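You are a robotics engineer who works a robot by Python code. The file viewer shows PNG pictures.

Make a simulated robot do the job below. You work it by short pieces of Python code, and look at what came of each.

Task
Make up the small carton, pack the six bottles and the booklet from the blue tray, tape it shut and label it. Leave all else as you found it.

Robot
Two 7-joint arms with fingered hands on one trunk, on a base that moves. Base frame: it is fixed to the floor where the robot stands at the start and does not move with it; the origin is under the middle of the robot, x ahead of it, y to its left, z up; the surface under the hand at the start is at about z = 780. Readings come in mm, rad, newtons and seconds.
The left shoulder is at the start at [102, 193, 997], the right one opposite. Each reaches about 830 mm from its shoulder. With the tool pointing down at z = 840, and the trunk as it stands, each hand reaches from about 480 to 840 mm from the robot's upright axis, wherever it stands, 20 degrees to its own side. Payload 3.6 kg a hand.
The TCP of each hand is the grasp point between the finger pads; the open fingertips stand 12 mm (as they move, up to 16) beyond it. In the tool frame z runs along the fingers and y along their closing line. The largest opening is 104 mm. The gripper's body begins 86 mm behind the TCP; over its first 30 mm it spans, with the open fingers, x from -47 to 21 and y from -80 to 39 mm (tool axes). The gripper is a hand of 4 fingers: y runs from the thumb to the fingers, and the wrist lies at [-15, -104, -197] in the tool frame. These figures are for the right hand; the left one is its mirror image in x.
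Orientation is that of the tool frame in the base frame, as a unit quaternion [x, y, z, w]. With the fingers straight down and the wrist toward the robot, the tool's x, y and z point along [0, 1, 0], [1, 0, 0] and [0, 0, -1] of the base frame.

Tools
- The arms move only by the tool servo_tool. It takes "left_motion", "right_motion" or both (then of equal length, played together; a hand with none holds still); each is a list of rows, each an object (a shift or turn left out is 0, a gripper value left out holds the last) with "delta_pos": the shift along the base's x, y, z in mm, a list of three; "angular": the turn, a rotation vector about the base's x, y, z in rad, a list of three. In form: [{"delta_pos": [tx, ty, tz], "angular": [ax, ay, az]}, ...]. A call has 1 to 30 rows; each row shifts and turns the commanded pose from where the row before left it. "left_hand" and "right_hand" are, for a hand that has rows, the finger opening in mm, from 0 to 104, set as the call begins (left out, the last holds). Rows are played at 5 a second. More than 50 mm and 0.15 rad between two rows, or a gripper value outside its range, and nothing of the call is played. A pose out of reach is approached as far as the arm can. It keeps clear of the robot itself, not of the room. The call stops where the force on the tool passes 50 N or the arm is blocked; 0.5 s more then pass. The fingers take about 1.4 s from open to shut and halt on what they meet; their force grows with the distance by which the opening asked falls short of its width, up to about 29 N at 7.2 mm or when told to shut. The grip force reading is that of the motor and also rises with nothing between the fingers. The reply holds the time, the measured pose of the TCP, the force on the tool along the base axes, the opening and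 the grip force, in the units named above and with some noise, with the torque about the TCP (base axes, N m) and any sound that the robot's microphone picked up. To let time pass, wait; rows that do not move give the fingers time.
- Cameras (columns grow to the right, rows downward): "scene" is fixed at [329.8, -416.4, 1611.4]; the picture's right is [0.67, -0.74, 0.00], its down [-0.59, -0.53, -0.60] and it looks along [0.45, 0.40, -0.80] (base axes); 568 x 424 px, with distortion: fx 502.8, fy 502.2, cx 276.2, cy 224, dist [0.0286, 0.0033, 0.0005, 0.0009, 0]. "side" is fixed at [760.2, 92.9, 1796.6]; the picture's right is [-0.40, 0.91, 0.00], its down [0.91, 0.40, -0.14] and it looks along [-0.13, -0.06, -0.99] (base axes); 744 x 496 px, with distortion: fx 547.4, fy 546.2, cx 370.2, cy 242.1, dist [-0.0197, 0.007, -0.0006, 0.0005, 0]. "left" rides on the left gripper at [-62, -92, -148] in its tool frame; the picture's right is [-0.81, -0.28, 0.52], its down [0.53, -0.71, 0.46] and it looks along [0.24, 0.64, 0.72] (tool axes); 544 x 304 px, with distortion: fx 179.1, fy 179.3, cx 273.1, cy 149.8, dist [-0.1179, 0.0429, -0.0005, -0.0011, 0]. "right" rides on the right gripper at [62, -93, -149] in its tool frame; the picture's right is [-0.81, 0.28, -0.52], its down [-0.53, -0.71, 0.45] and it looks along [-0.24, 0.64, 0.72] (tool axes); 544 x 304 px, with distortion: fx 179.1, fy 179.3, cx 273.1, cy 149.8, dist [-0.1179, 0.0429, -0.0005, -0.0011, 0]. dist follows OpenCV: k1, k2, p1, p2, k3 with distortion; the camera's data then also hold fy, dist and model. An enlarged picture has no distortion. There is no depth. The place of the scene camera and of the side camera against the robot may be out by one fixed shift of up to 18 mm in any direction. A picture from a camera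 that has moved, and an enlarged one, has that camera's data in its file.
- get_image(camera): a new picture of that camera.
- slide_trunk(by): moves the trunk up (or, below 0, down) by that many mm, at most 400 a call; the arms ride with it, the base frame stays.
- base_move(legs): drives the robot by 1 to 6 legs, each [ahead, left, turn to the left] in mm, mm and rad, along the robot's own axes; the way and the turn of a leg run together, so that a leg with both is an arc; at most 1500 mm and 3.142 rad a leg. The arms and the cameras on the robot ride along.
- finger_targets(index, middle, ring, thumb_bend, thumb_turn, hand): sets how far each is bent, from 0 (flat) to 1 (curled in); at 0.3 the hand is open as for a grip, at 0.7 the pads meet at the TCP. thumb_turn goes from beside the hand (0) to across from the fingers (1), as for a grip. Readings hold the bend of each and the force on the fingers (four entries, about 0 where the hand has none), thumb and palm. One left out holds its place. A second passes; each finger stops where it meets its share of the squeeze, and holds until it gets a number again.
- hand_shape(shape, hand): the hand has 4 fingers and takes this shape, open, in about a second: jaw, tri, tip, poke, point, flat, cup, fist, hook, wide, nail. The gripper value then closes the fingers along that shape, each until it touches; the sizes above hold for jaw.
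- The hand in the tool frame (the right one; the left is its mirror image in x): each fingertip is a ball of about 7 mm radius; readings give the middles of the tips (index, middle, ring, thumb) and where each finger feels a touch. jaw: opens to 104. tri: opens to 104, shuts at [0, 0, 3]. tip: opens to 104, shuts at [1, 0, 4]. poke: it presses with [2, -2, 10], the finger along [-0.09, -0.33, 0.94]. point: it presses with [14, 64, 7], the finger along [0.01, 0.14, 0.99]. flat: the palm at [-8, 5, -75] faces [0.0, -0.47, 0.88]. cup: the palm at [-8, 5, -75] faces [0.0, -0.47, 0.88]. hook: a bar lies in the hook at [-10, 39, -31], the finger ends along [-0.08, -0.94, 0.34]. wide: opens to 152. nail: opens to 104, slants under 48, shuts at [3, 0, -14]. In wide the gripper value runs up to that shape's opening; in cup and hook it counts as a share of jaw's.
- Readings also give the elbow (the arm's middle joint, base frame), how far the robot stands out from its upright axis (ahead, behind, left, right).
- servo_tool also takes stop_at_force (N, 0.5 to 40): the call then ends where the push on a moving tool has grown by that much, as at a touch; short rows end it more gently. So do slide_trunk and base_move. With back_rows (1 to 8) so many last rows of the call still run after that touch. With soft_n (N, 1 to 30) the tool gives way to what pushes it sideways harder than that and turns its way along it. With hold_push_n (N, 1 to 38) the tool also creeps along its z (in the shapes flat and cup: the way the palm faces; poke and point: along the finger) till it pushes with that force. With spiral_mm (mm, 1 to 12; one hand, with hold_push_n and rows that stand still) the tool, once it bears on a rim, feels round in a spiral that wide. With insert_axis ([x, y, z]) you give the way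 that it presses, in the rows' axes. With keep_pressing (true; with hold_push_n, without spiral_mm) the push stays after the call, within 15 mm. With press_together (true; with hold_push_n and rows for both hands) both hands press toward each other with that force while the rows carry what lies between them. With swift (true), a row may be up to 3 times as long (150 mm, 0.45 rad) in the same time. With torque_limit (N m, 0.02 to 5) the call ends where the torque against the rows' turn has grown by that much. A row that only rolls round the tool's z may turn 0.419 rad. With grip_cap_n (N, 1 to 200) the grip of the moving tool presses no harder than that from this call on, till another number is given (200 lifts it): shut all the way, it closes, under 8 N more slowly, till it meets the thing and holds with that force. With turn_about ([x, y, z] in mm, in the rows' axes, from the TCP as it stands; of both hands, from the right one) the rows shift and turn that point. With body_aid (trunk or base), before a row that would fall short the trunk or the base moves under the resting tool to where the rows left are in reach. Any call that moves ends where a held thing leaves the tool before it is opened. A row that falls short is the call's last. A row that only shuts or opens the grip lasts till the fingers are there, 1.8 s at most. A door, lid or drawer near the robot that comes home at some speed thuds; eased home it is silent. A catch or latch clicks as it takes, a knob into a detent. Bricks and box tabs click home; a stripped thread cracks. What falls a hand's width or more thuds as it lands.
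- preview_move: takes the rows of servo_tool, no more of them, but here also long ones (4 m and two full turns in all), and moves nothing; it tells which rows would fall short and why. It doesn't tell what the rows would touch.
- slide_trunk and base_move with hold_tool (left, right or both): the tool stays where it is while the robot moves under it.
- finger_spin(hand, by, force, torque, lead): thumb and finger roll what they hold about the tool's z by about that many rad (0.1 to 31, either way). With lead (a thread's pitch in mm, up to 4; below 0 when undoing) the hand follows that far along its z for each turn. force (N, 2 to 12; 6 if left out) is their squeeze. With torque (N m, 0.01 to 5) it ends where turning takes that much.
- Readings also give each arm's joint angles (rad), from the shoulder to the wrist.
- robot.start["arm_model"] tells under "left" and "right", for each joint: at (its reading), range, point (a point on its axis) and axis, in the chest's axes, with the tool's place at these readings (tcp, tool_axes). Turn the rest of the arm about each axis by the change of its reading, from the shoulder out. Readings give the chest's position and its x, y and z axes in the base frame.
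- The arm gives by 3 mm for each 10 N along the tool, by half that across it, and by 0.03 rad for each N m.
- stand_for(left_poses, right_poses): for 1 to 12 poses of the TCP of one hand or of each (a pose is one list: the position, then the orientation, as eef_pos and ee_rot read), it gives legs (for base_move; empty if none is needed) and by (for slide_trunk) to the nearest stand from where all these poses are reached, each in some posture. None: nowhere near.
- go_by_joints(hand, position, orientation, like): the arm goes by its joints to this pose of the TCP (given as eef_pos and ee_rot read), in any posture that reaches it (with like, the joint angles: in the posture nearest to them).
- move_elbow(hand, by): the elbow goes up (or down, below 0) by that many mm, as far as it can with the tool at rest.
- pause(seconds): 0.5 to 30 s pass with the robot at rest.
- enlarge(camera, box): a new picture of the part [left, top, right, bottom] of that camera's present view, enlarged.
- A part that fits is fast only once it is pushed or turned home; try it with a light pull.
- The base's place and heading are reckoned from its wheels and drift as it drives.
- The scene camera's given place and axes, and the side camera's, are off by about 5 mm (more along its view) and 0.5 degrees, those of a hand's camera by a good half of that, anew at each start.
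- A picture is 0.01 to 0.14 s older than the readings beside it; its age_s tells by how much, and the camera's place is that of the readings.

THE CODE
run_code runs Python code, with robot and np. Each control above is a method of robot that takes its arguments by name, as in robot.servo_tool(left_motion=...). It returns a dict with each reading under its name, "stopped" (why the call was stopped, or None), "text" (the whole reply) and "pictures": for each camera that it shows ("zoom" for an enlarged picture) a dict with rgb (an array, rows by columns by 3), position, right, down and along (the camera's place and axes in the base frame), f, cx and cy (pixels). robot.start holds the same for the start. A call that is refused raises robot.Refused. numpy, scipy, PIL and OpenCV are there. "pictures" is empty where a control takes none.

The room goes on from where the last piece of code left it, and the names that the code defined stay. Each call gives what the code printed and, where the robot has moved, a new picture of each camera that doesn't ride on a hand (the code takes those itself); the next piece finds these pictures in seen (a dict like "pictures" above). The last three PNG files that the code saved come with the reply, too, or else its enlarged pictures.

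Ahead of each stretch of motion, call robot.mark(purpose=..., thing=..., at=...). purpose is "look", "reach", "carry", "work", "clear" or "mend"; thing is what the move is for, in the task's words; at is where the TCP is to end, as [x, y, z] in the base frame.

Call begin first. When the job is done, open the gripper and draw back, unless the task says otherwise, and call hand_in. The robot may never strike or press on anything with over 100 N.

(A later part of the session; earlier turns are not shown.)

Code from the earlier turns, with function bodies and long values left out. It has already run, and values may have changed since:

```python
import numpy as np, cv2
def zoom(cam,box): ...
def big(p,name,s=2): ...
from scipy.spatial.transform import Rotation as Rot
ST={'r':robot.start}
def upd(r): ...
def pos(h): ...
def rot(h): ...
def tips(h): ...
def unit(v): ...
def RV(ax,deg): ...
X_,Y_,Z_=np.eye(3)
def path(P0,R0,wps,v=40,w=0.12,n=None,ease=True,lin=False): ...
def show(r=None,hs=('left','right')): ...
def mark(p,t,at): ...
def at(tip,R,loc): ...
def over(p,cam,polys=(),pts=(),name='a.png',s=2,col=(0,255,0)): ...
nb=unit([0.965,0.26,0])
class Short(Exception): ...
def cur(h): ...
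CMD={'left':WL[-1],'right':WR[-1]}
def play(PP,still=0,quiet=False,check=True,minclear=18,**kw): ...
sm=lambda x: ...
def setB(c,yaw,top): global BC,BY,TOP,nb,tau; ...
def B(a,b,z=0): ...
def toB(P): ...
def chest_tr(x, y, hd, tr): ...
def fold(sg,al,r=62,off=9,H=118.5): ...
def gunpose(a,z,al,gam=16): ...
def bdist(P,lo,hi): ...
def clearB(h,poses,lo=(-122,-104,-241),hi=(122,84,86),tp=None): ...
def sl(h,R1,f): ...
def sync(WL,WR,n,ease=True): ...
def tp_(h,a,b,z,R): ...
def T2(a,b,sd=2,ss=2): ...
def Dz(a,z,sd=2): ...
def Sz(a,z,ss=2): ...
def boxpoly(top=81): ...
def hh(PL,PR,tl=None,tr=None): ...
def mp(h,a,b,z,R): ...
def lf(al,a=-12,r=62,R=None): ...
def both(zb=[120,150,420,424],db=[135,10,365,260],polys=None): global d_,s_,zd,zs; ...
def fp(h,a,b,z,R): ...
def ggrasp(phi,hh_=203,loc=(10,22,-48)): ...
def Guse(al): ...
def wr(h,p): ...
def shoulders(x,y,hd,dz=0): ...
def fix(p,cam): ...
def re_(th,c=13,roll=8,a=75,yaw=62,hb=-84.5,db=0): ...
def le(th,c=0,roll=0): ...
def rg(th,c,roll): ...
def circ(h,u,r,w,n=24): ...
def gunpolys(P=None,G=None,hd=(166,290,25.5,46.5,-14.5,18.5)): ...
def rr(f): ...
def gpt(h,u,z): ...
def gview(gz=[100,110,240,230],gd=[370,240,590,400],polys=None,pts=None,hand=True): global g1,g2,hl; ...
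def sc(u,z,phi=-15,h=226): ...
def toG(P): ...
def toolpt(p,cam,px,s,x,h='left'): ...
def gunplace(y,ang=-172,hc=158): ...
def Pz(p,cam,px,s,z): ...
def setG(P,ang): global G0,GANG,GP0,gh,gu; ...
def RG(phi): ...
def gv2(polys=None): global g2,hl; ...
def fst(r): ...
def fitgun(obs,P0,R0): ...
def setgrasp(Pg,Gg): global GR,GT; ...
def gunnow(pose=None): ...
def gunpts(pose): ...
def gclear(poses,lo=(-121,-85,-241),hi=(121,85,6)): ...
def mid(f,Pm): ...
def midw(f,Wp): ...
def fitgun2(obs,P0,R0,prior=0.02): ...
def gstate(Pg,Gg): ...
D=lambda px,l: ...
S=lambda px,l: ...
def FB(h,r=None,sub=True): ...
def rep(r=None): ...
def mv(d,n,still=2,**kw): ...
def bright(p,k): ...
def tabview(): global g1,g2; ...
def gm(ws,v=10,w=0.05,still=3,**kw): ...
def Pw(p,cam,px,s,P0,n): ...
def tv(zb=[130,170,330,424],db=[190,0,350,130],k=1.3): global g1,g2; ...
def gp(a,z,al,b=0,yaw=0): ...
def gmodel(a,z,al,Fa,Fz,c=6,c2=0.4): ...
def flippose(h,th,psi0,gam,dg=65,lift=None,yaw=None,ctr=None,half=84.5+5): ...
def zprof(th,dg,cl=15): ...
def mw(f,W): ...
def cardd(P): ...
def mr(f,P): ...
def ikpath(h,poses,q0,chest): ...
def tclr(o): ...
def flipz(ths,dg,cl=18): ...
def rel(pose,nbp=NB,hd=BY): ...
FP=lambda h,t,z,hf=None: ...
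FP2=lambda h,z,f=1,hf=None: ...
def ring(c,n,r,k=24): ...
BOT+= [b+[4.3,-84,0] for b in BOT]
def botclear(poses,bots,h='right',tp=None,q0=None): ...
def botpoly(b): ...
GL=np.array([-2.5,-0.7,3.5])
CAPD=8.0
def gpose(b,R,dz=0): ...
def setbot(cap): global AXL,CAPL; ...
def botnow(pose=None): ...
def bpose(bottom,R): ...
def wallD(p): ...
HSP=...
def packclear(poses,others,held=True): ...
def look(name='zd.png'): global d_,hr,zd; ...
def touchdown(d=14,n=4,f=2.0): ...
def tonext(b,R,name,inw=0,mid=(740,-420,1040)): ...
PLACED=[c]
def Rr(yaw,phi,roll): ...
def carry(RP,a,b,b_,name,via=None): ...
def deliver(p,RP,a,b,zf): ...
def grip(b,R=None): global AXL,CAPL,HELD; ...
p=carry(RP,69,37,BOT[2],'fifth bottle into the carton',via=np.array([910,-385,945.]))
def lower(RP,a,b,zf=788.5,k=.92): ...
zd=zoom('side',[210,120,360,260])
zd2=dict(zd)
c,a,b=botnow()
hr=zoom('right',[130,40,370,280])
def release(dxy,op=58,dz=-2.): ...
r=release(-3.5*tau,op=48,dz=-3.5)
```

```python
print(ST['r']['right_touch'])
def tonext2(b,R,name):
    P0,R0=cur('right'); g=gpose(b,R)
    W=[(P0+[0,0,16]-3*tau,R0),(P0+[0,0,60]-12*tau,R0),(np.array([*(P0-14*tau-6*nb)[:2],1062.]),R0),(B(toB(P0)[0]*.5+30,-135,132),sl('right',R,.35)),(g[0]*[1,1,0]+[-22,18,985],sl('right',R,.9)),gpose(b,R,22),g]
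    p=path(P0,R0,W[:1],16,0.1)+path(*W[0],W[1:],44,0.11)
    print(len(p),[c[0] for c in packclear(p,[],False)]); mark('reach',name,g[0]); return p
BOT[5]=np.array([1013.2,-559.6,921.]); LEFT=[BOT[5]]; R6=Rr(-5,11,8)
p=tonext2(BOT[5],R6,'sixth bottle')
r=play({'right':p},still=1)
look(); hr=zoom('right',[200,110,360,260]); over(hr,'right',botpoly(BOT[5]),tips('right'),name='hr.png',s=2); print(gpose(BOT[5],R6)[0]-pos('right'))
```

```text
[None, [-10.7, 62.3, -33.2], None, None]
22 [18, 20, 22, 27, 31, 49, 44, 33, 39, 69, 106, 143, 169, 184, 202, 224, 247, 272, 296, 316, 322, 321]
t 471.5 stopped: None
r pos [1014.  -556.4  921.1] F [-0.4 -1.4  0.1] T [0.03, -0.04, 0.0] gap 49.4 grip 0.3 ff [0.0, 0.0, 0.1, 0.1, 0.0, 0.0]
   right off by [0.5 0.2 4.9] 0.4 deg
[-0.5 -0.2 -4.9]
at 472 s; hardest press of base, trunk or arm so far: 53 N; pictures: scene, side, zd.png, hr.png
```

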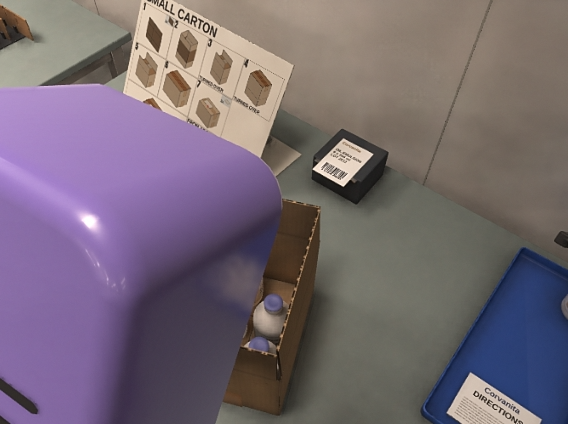

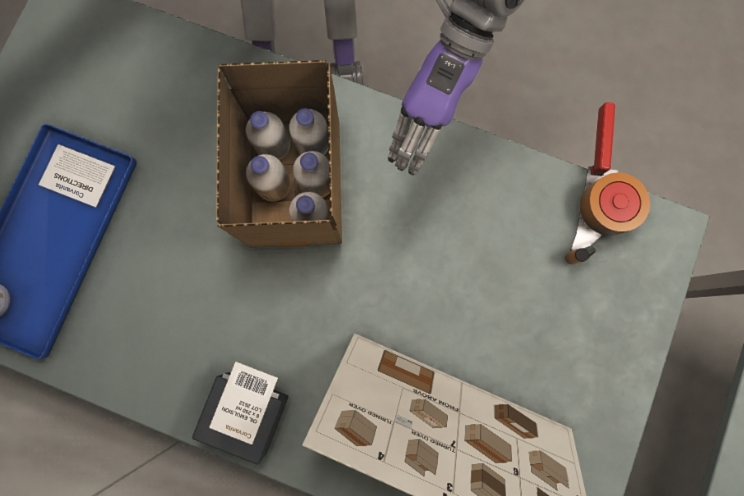

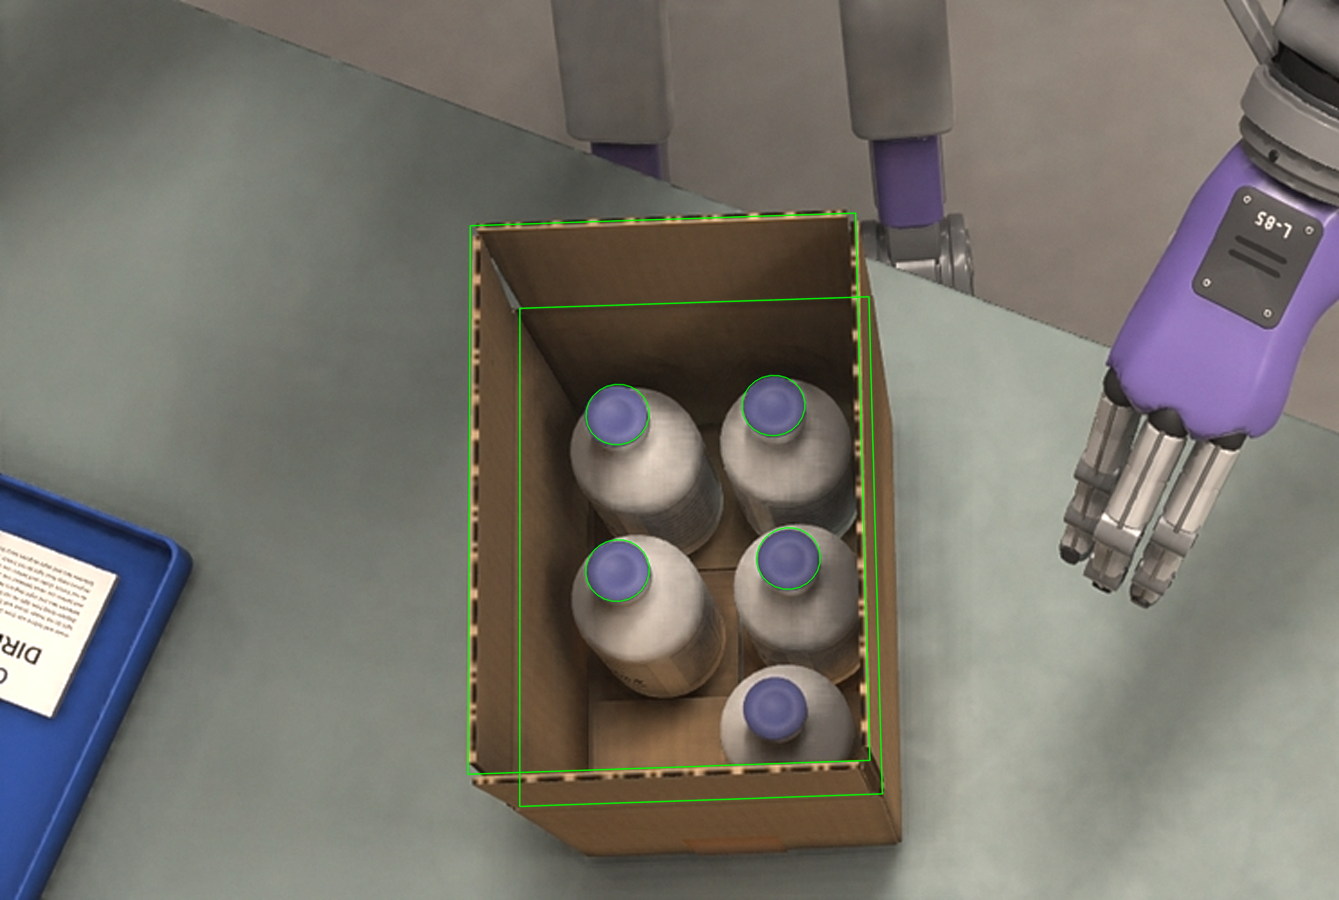

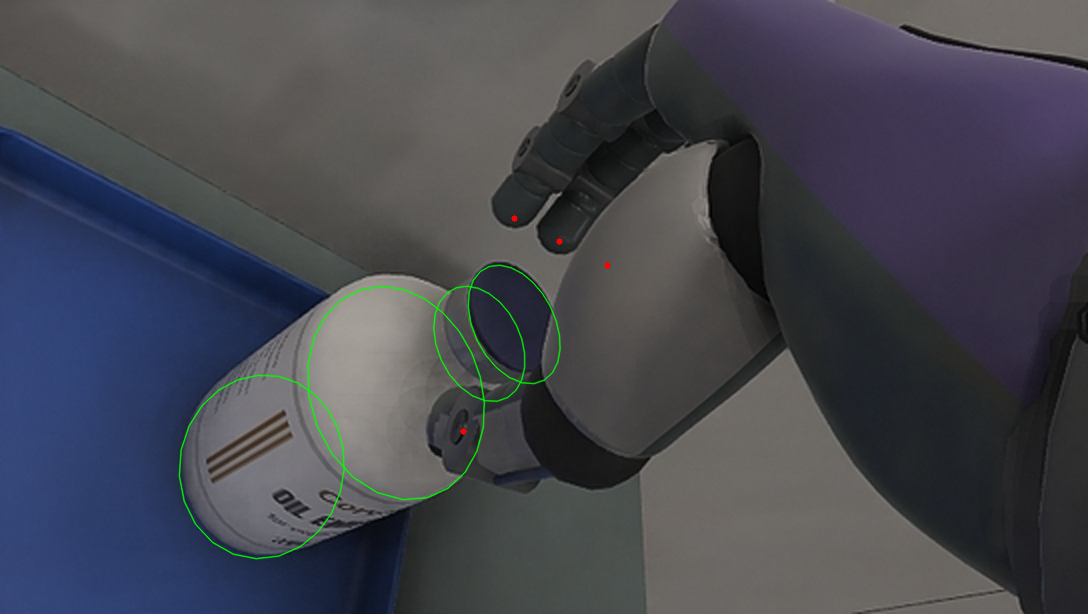

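```python
PLACED.append(Dz((775,709),924,1.8)); print(toB(PLACED[-1]))
HSP+=[([-11,47,-33],9),([6,40,-38],9)]
r=upd(robot.servo_tool(right_motion=[{'delta_pos':[float(x) for x in gpose(BOT[5],R6)[0]-pos('right')]}]))
r=upd(robot.servo_tool(right_motion=[{'delta_pos':[0,0,0]}],right_hand=17)); print(r['right_finger_gap'],r['right_finger forces'],r['right_touch'],gpose(BOT[5],R6)[0]-pos('right'))
b=BOT[5]; CMD.pop('right',None); R=rot('right'); AXL=R.inv().apply(Z_); CAPL=R.inv().apply(b-pos('right')); CAPL[:2]=0.5*CAPL[:2]+0.5*(GL+CAPD*AXL)[:2]; HELD=True; print(CAPL)
if r['right_finger forces'][4]<7: raise Short('grip')
RP=RV(Z_,BY+5)*R6; LEFT=[]
p=carry(RP,68,-38,BOT[5],'sixth bottle into the carton',via=np.array([915,-470,945.]))
r=play({'right':p},still=1); look()
```

```text
[ 74.2  32.5 -17. ]
25.9 [6.7, 4.1, 0.1, 0.1, 10.0, 0.0] [[4.3, 13.7, 3.0], [-8.5, 16.2, 1.2], None, [-0.3, -12.8, 3.2]] [-1.9 -0.4  1.2]
[-4.  -0.  -5.7]
17 [138  18 999] [(446, 999), (442, 999), (418, 999), (385, 999), (350, 999), (315, 999), (280, 999), (246, 999), (211, 999), (176, 999), (140, 999), (102, 999), (65, 999), (30, 999), (21, 999), (18, 999), (22, 999)]
t 478.6 stopped: None
r pos [ 655.7 -150.9 1173.2] F [ 0.5  0.4 -3. ] T [-0.01, 0.03, 0.02] gap 21.6 grip 19.1 ff [10.1, 6.4, 0.0, 0.0, 15.8, 0.0]
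   right_touch [[5.2, 13.8, 3.1], [-9.0, 15.1, 3.2], None, [0.2, -13.0, 3.0]]
at 479 s; hardest press of base, trunk or arm so far: 53 N; pictures: scene, side, zd.png, hr.png
```

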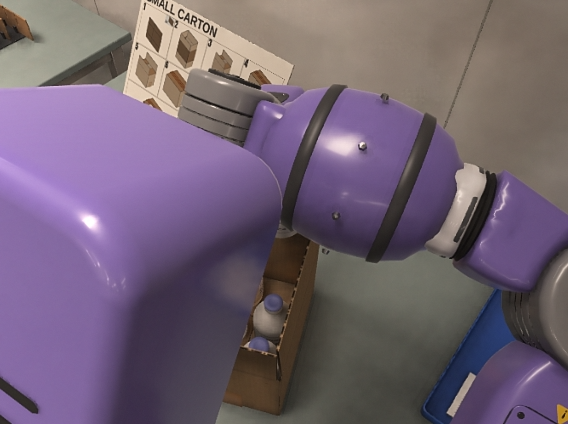

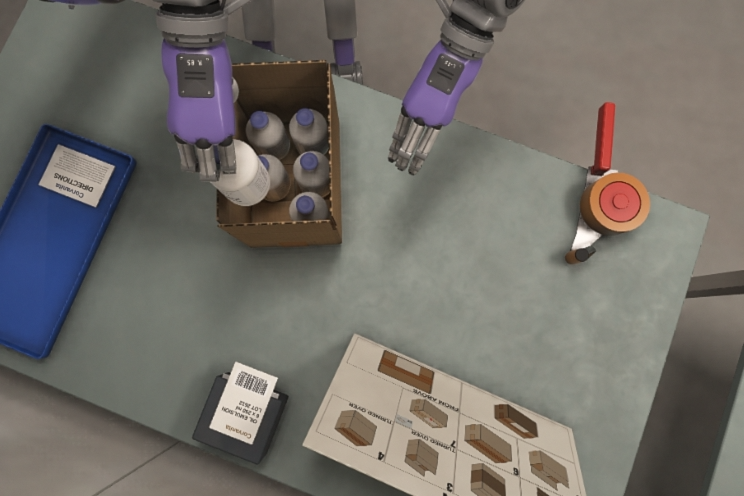

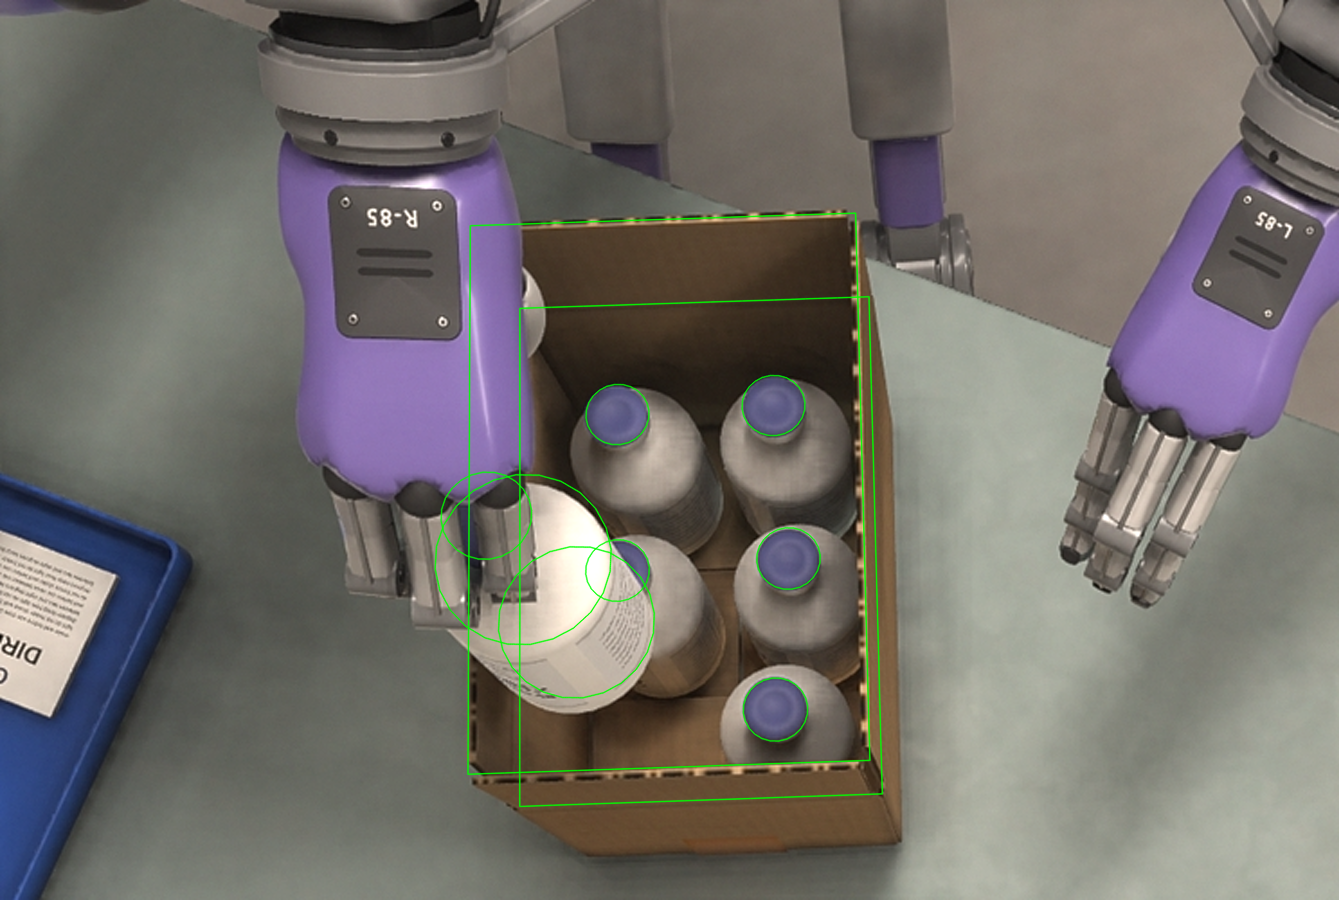

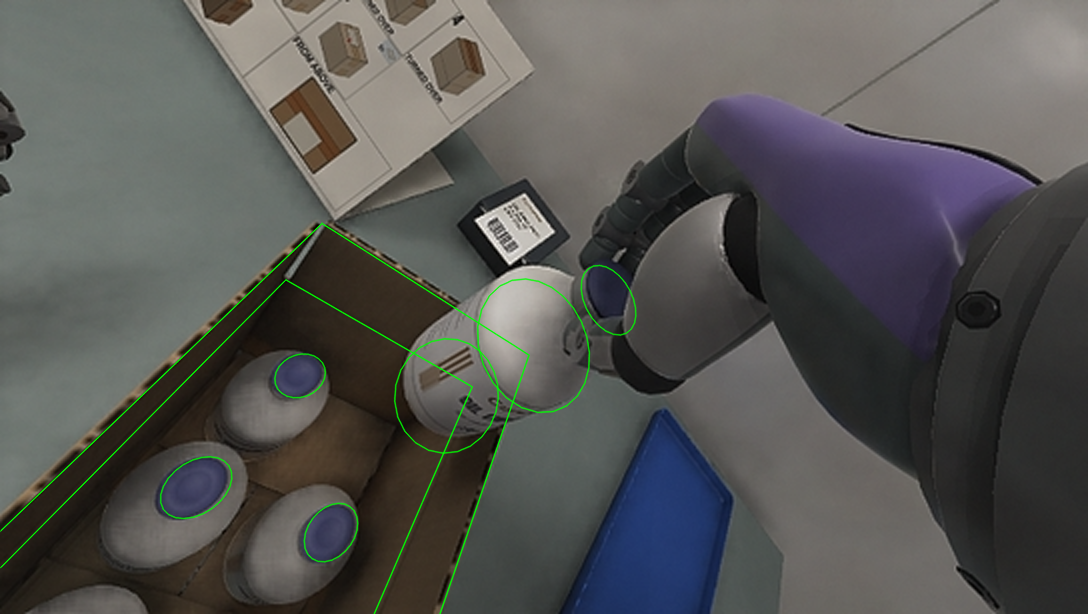

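```python
r=lower(RP,66.5,-37,zf=787,k=.98)
print(FB('right'),r['right_touch'])
zd=zoom('side',[20,115,145,225]); d_=fix(zd,'side'); big(bright(zd,1.5),'zd.png',2)
zs=zoom('scene',[410,340,560,424]); s_=fix(zs,'scene'); big(bright(zs,1.3),'zs.png',2)
```

```text
[ 1 12  0]
None [-0.3, -0.3, -3.7] [  67.3  -36.3 -143.8]
stopped in row 4 (right hand): the force on the tool changed by as much as was asked; the commanded pose now lies on the row's line, as far along as the tool got [-0.4, 0.3, -2.4] bottom [  68.1  -37.4 -154. ] z 787.0 None
[-0.2  0.4 -2.4] [[6.0, 12.4, 2.8], [-8.7, 14.3, 2.9], None, [-0.7, -13.2, 2.4]]
at 482 s; hardest press of base, trunk or arm so far: 53 N; pictures: scene, side, zd.png, zs.png
```

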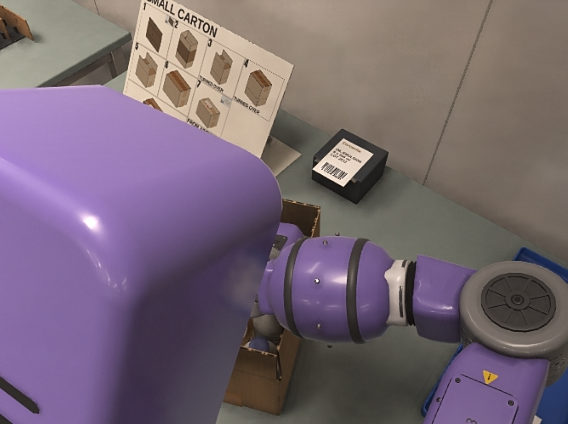

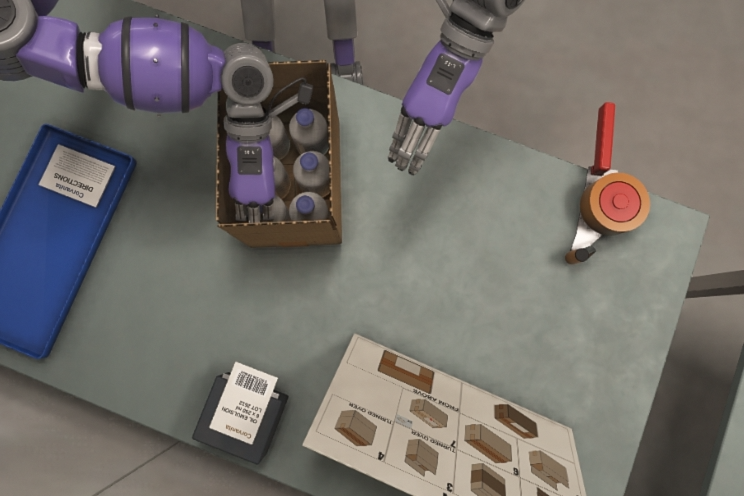

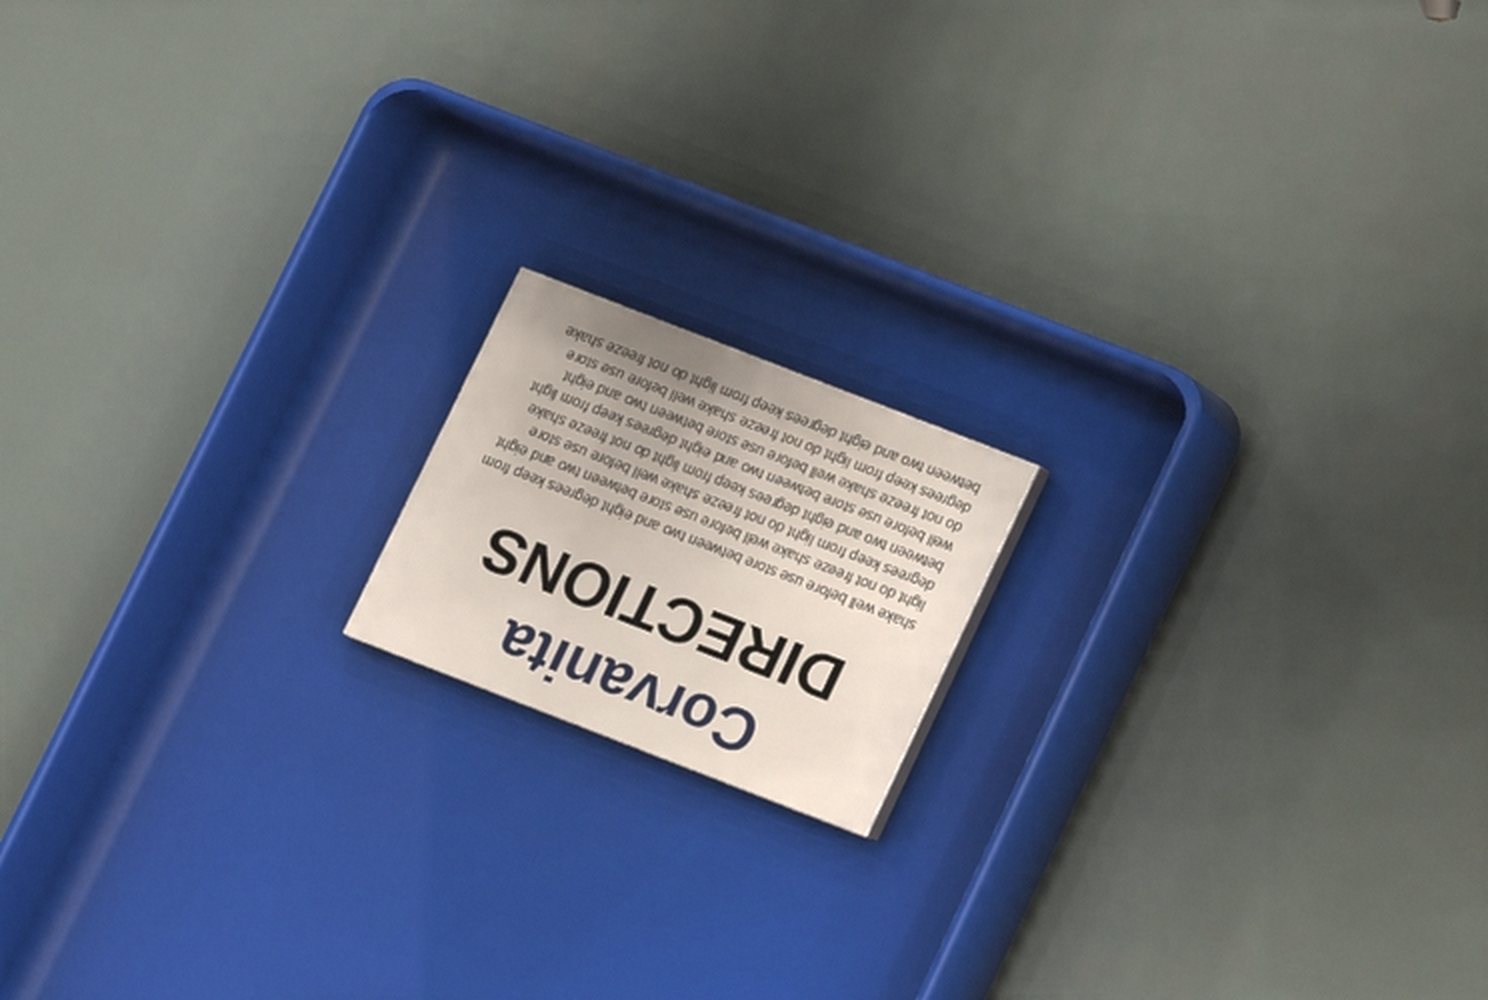

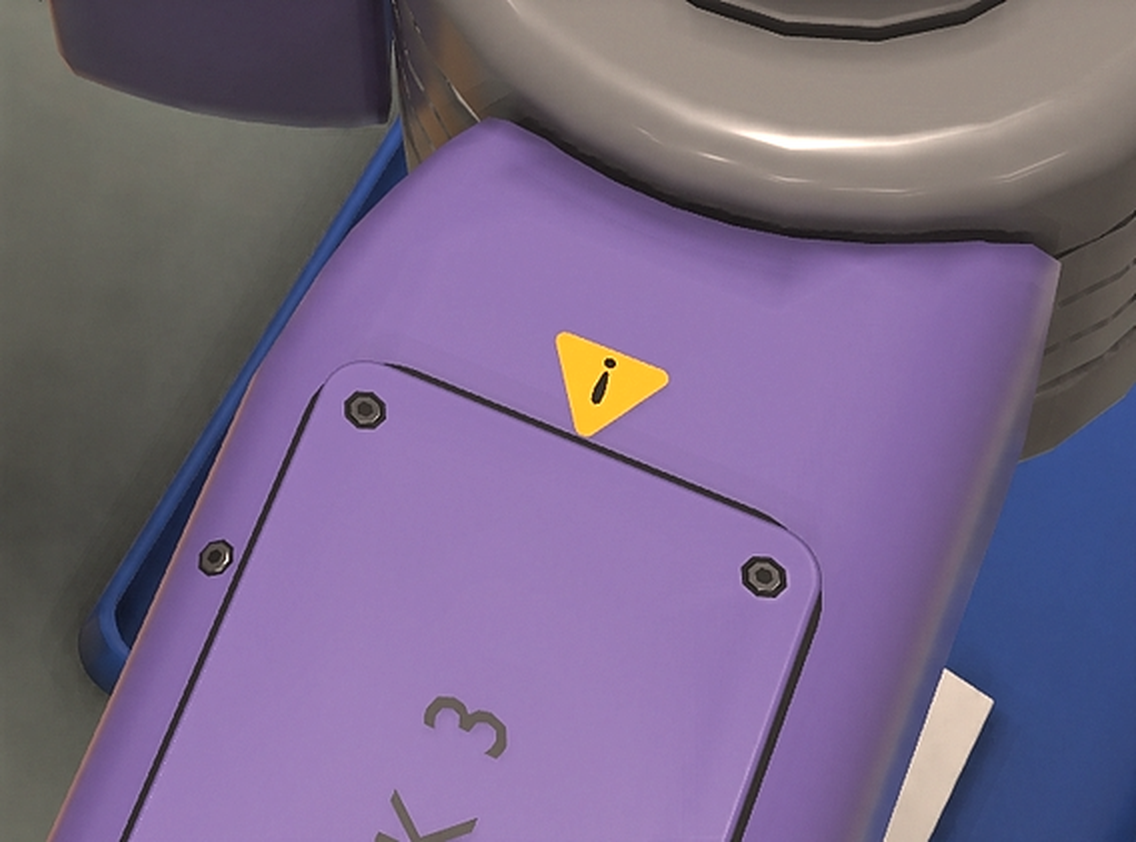

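```python
for zt in (787.5,):
    K=np.array([Dz(p,zt) for p in[(521,267),(1038,463),(866,835),(344,632)]]); print(K.round(1),[round(np.linalg.norm(K[i]-K[i-1]),1) for i in range(4)])
for t in (4,5,6,7): print(t,(Dz((1049,468),787.5-t)-K[1]).round(1),(Dz((877,840),787.5-t)-K[2]).round(1))
KC=K.mean(0); e=(K[2]-K[1])+(K[3]-K[0]); KY=np.degrees(np.arctan2(e[1],e[0])); print(KC,KY)
ke=RV(Z_,KY).apply(X_)
for zr in (800,805): print(zr,[(round((Dz(p,zr)-KC)@ke,1)) for p in[(800,238),(800,228)]])
for t in (18,20,22,25): print(t,(Dz((1203,410),780+t)-Dz((1241,428),780)).round(1))
```

```text
[[ 703.9 -593.3  787.5]
 [ 697.6 -475.1  787.5]
 [ 781.8 -470.8  787.5]
 [ 787.6 -589.4  787.5]] [np.float64(83.8), np.float64(118.4), np.float64(84.3), np.float64(118.8)]
4 [-0.2  0.4 -4. ] [ 0.1  0.4 -4. ]
5 [-0.3 -0.2 -5. ] [ 0.1 -0.2 -5. ]
6 [-0.4 -0.7 -6. ] [ 0.1 -0.7 -6. ]
7 [-0.4 -1.3 -7. ] [ 0.1 -1.3 -7. ]
[ 742.7 -532.1  787.5] 2.7953639266377026
800 [np.float64(-67.0), np.float64(-68.9)]
805 [np.float64(-66.4), np.float64(-68.3)]
18 [ 1.4  0.5 18. ]
20 [ 1.6  1.5 20. ]
22 [ 1.8  2.6 22. ]
25 [ 2.   4.2 25. ]
at 482 s; hardest press of base, trunk or arm so far: 53 N; pictures: none, as the robot has not moved
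```

```python
r=release(-4.5*tau,op=44,dz=-2); HELD=False; print(r['right_touch'])
RK=Rr(KY,0.7,2.4); KL=np.array([-2.5,-2,3.3]); FLT=782.5
def kpose(dz): return at(np.array([KC[0],KC[1],FLT+7+dz]),RK,KL)
P0,R0=cur('right')
W=[(P0+[0,0,16]-3*tau,R0),(P0+[0,0,60]-10*tau,R0),(np.array([*(P0-12*tau-6*nb)[:2],1062.]),R0),(B(50,-150,125),sl('right',RK,.4)),(np.array([725,-480,930.]),sl('right',RK,.9)),kpose(45),kpose(14)]
p=path(P0,R0,W[:1],16,0.1)+path(*W[0],W[1:],44,0.11); print([c[0] for c in packclear(p,[],False)],[round(x[0][2]) for x in p])
k=next(i for i,x in enumerate(p) if toB(x[0])[1]<-90)
mark('reach','booklet',kpose(0)[0])
r=play({'right':p[:k+1]},quiet=True); print(r['stopped'],r['right_contact_force']); CMD['right']=p[k]
r=play({'right':p[k+1:]},still=1,right_hand=96); print(r['right_fingertips'],tips('right').round(1),r['right_elbow'])
look()
zd=zoom('side',[20,115,145,225]); hr=zoom('right',[150,70,400,304]); pl=[list(K)+[K[0]]]
over(zd,'side',pl,tips('right'),name='zs.png',s=1.5); over(hr,'right',pl,tips('right'),name='hr.png',s=2)
```

```text
released gap 45.8 [0.1, 0.7, 0.0, 0.0, 0.5, 0.0] [0.8, -0.1, 0.9] None
[None, [-8.9, 26.0, 2.0], None, [-1.4, -44.7, -12.9]]
[7, 8, 13, 12, 22, 30, 28, 60, 95, 128, 135, 136, 144, 158, 178, 200, 206, 205] [925, 933, 956, 1000, 1043, 1064, 1065, 1066, 1061, 1045, 1023, 997, 968, 937, 905, 868, 826, 807]
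None [-0.4, 1.2, 0.1]
t 488.3 stopped: None
r pos [ 745.1 -530.3  807.7] F [ 0.6 -0.6 -0.3] T [0.0, -0.01, -0.04] gap 94.8 grip 0.0 ff [0.0, 0.0, 0.0, 0.0, 0.0, 0.1]
[[5.5, 55.6, 3.5], [-10.9, 54.6, 3.2], [-27.6, 55.1, 0.3], [0.2, -56.2, 2.7]] [[ 800.4 -521.9  805. ]
 [ 800.3 -538.3  805.9]
 [ 801.6 -554.9  809.4]
 [ 689.  -533.2  804. ]] [495.7, -759.3, 1129.4]
at 488 s; hardest press of base, trunk or arm so far: 53 N; pictures: scene, side, zd.png, zs.png, hr.png
```

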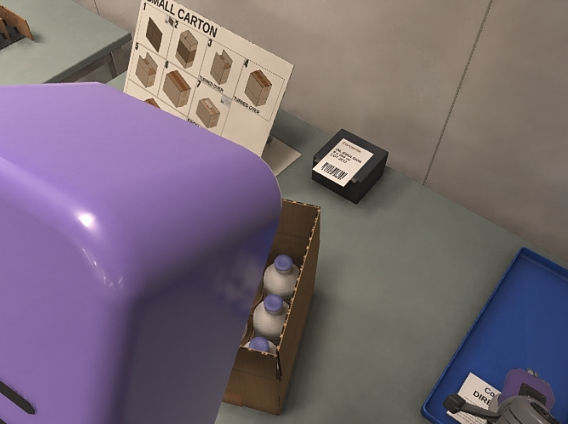

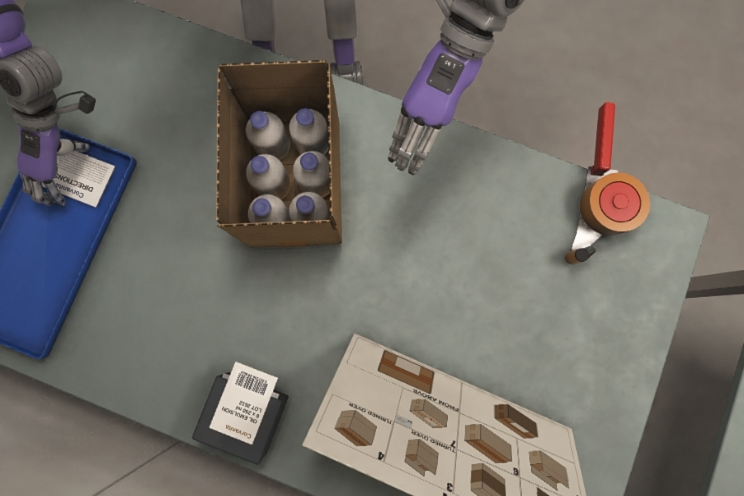

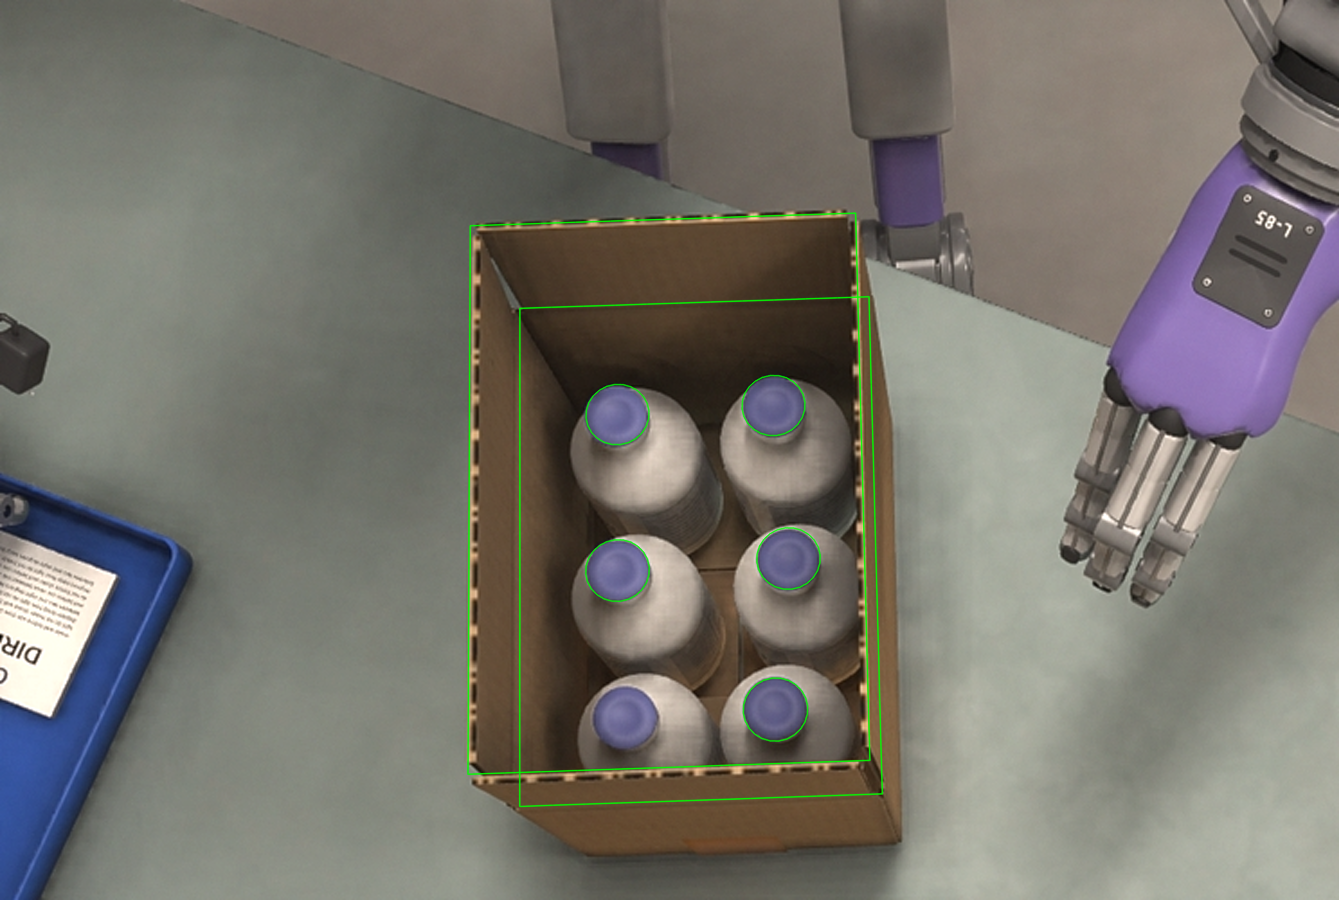

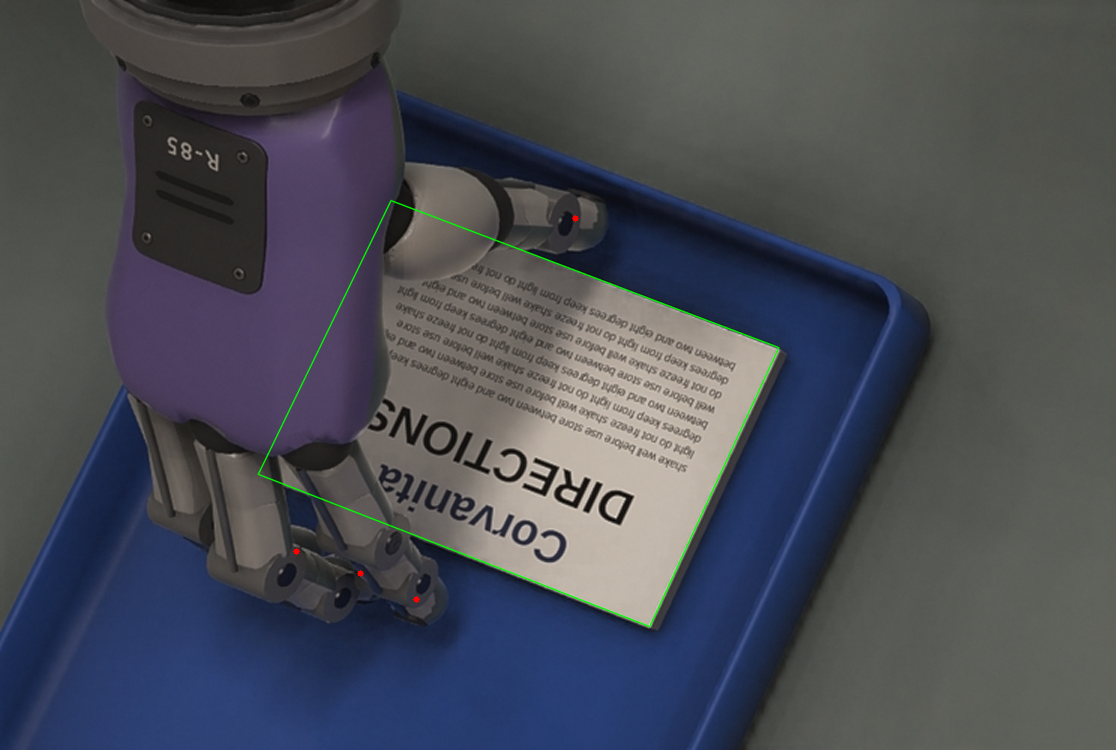

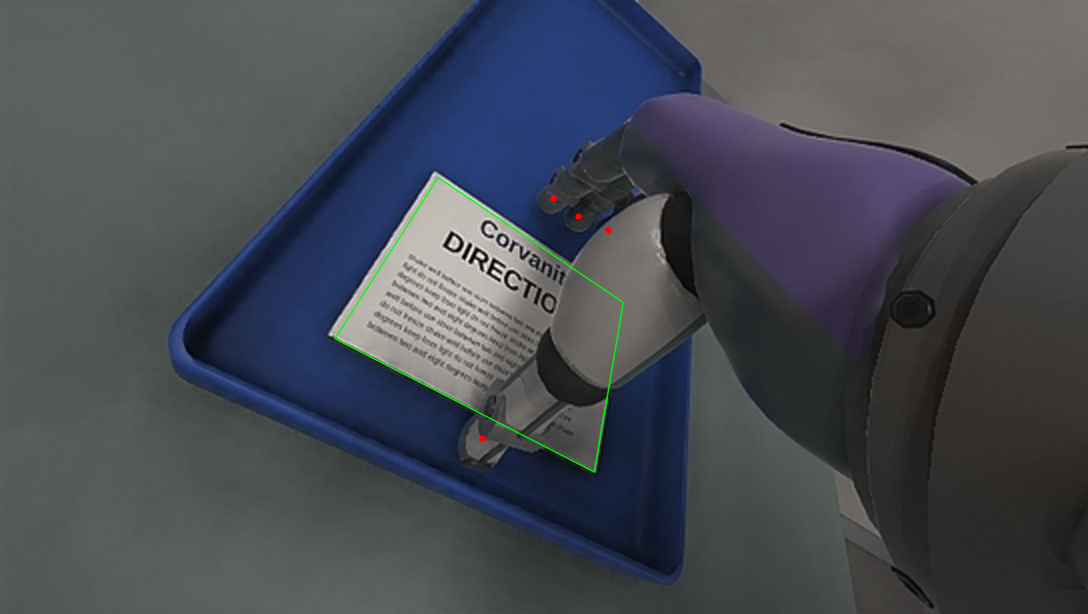

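```python
Rk2=RV(np.cross(Z_,ke),0.6)*RV(ke,0.8)*rot('right')
p=path(*cur('right'),[(pos('right')+[-1,0,-10],Rk2),(pos('right')+[-1,0,-19],Rk2)],3.5,0.05,lin=True,ease=False)
r=play({'right':p},stop_at_force=4); print(tips('right').round(1))
```

```text
t 490.0 stopped: stopped in row 6 (right hand): the force on the tool changed by as much as was asked; the commanded pose now lies on the row's line, as far along as the tool got
r pos [ 741.1 -528.3  795.7] F [-0.4 -0.3  0.4] T [0.02, -0.03, -0.01] gap 94.7 grip 0.1 ff [0.1, 0.6, 0.0, 0.1, 0.0, 0.1]
   right_touch [None, [-7.5, 57.4, 12.4], None, None]
   right off by [-3.  2.  7.] 0.3 deg
[[ 796.3 -519.9  792.2]
 [ 796.2 -536.3  792.9]
 [ 797.6 -552.9  796.1]
 [ 685.  -531.2  792.9]]
at 490 s; hardest press of base, trunk or arm so far: 53 N; pictures: scene, side
```

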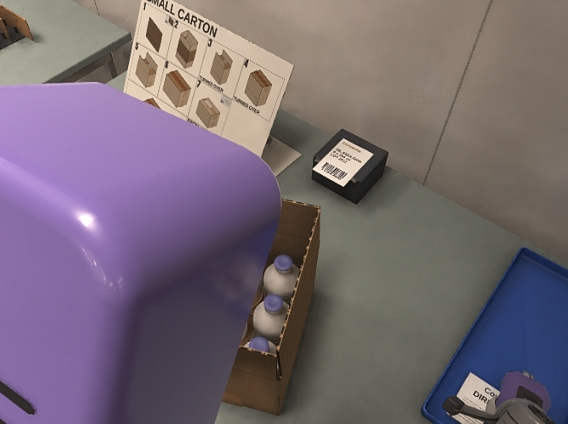

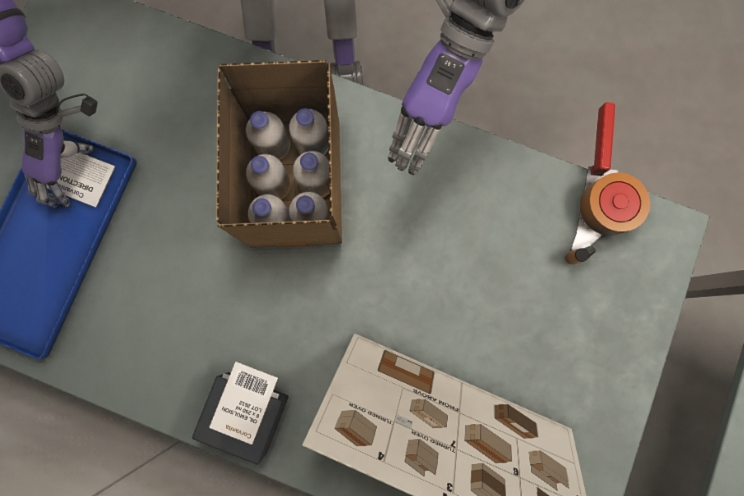

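```python
TI=np.array([6,49,3.2]); TT=np.array([0.2,-49,2.5]); u=unit(TI-TT); KL=(TI+TT)/2
zl=unit(Z_-u*(u@Z_)); kn=np.cross(Z_,ke)
def RKf(e,lean=18):
    n=np.cross(Z_,e); d=-np.cos(np.radians(lean))*Z_-np.sin(np.radians(lean))*n
    return Rot.align_vectors([e,d],[u,zl])[0]
RK=RKf(ke); print(RK.apply(np.array(ST['r']['right_fingertips'])-KL).round(1))
kp=lambda dz: at(np.array([KC[0]+1,KC[1],783+7+dz]),RK,KL)
CMD.pop('right',None)
p=path(*cur('right'),[(0.5*(pos('right')+kp(5)[0])+[0,0,2],sl('right',RK,.5)),kp(3)],10,0.09)
r=play({'right':p},quiet=True); print(tips('right').round(1),r['right_contact_force'])
r=upd(robot.servo_tool(right_motion=[{'delta_pos':[0,0,-1.5]},{'delta_pos':[0,0,-1.0]}]+[{'delta_pos':[0,0,0]}]*4,hold_push_n=4)); show(r,('right',)); print(tips('right').round(1))
hr=zoom('right',[190,110,350,290]); zd=zoom('side',[30,125,120,215]); over(zd,'side',pl,tips('right'),name='zs.png',s=1.5); over(hr,'right',pl,tips('right'),name='hr.png',s=2)
```

```text
[[ 55.6   1.8   0. ]
 [ 54.4 -13.7   5.3]
 [ 54.6 -28.7  13.3]
 [-56.2  -2.4  -0.4]]
[[ 802.8 -532.3  792.2]
 [ 801.6 -547.2  796.1]
 [ 801.8 -562.7  805.5]
 [ 691.  -536.4  791.5]] [0.5, 0.6, 0.1]
t 492.9 stopped: None
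r pos [ 746.5 -535.8  794.1] F [ 1.2 -0.1  3.7] T [0.02, 0.12, 0.03] gap 94.7 grip 0.0 ff [0.5, 0.0, 0.0, 0.0, 2.9, 0.1]
   left_mean force [-0.22, -0.12, -0.17]
   right_mean force [0.05, 0.36, 5.33]
   right_touch [[8.6, 54.5, 10.2], None, None, [1.6, -57.5, 9.8]]
[[ 802.2 -532.   790.4]
 [ 801.  -546.9  794.3]
 [ 801.2 -562.5  803.7]
 [ 690.4 -536.1  790.1]]
at 493 s; hardest press of base, trunk or arm so far: 53 N; pictures: scene, side, zs.png, hr.png
```

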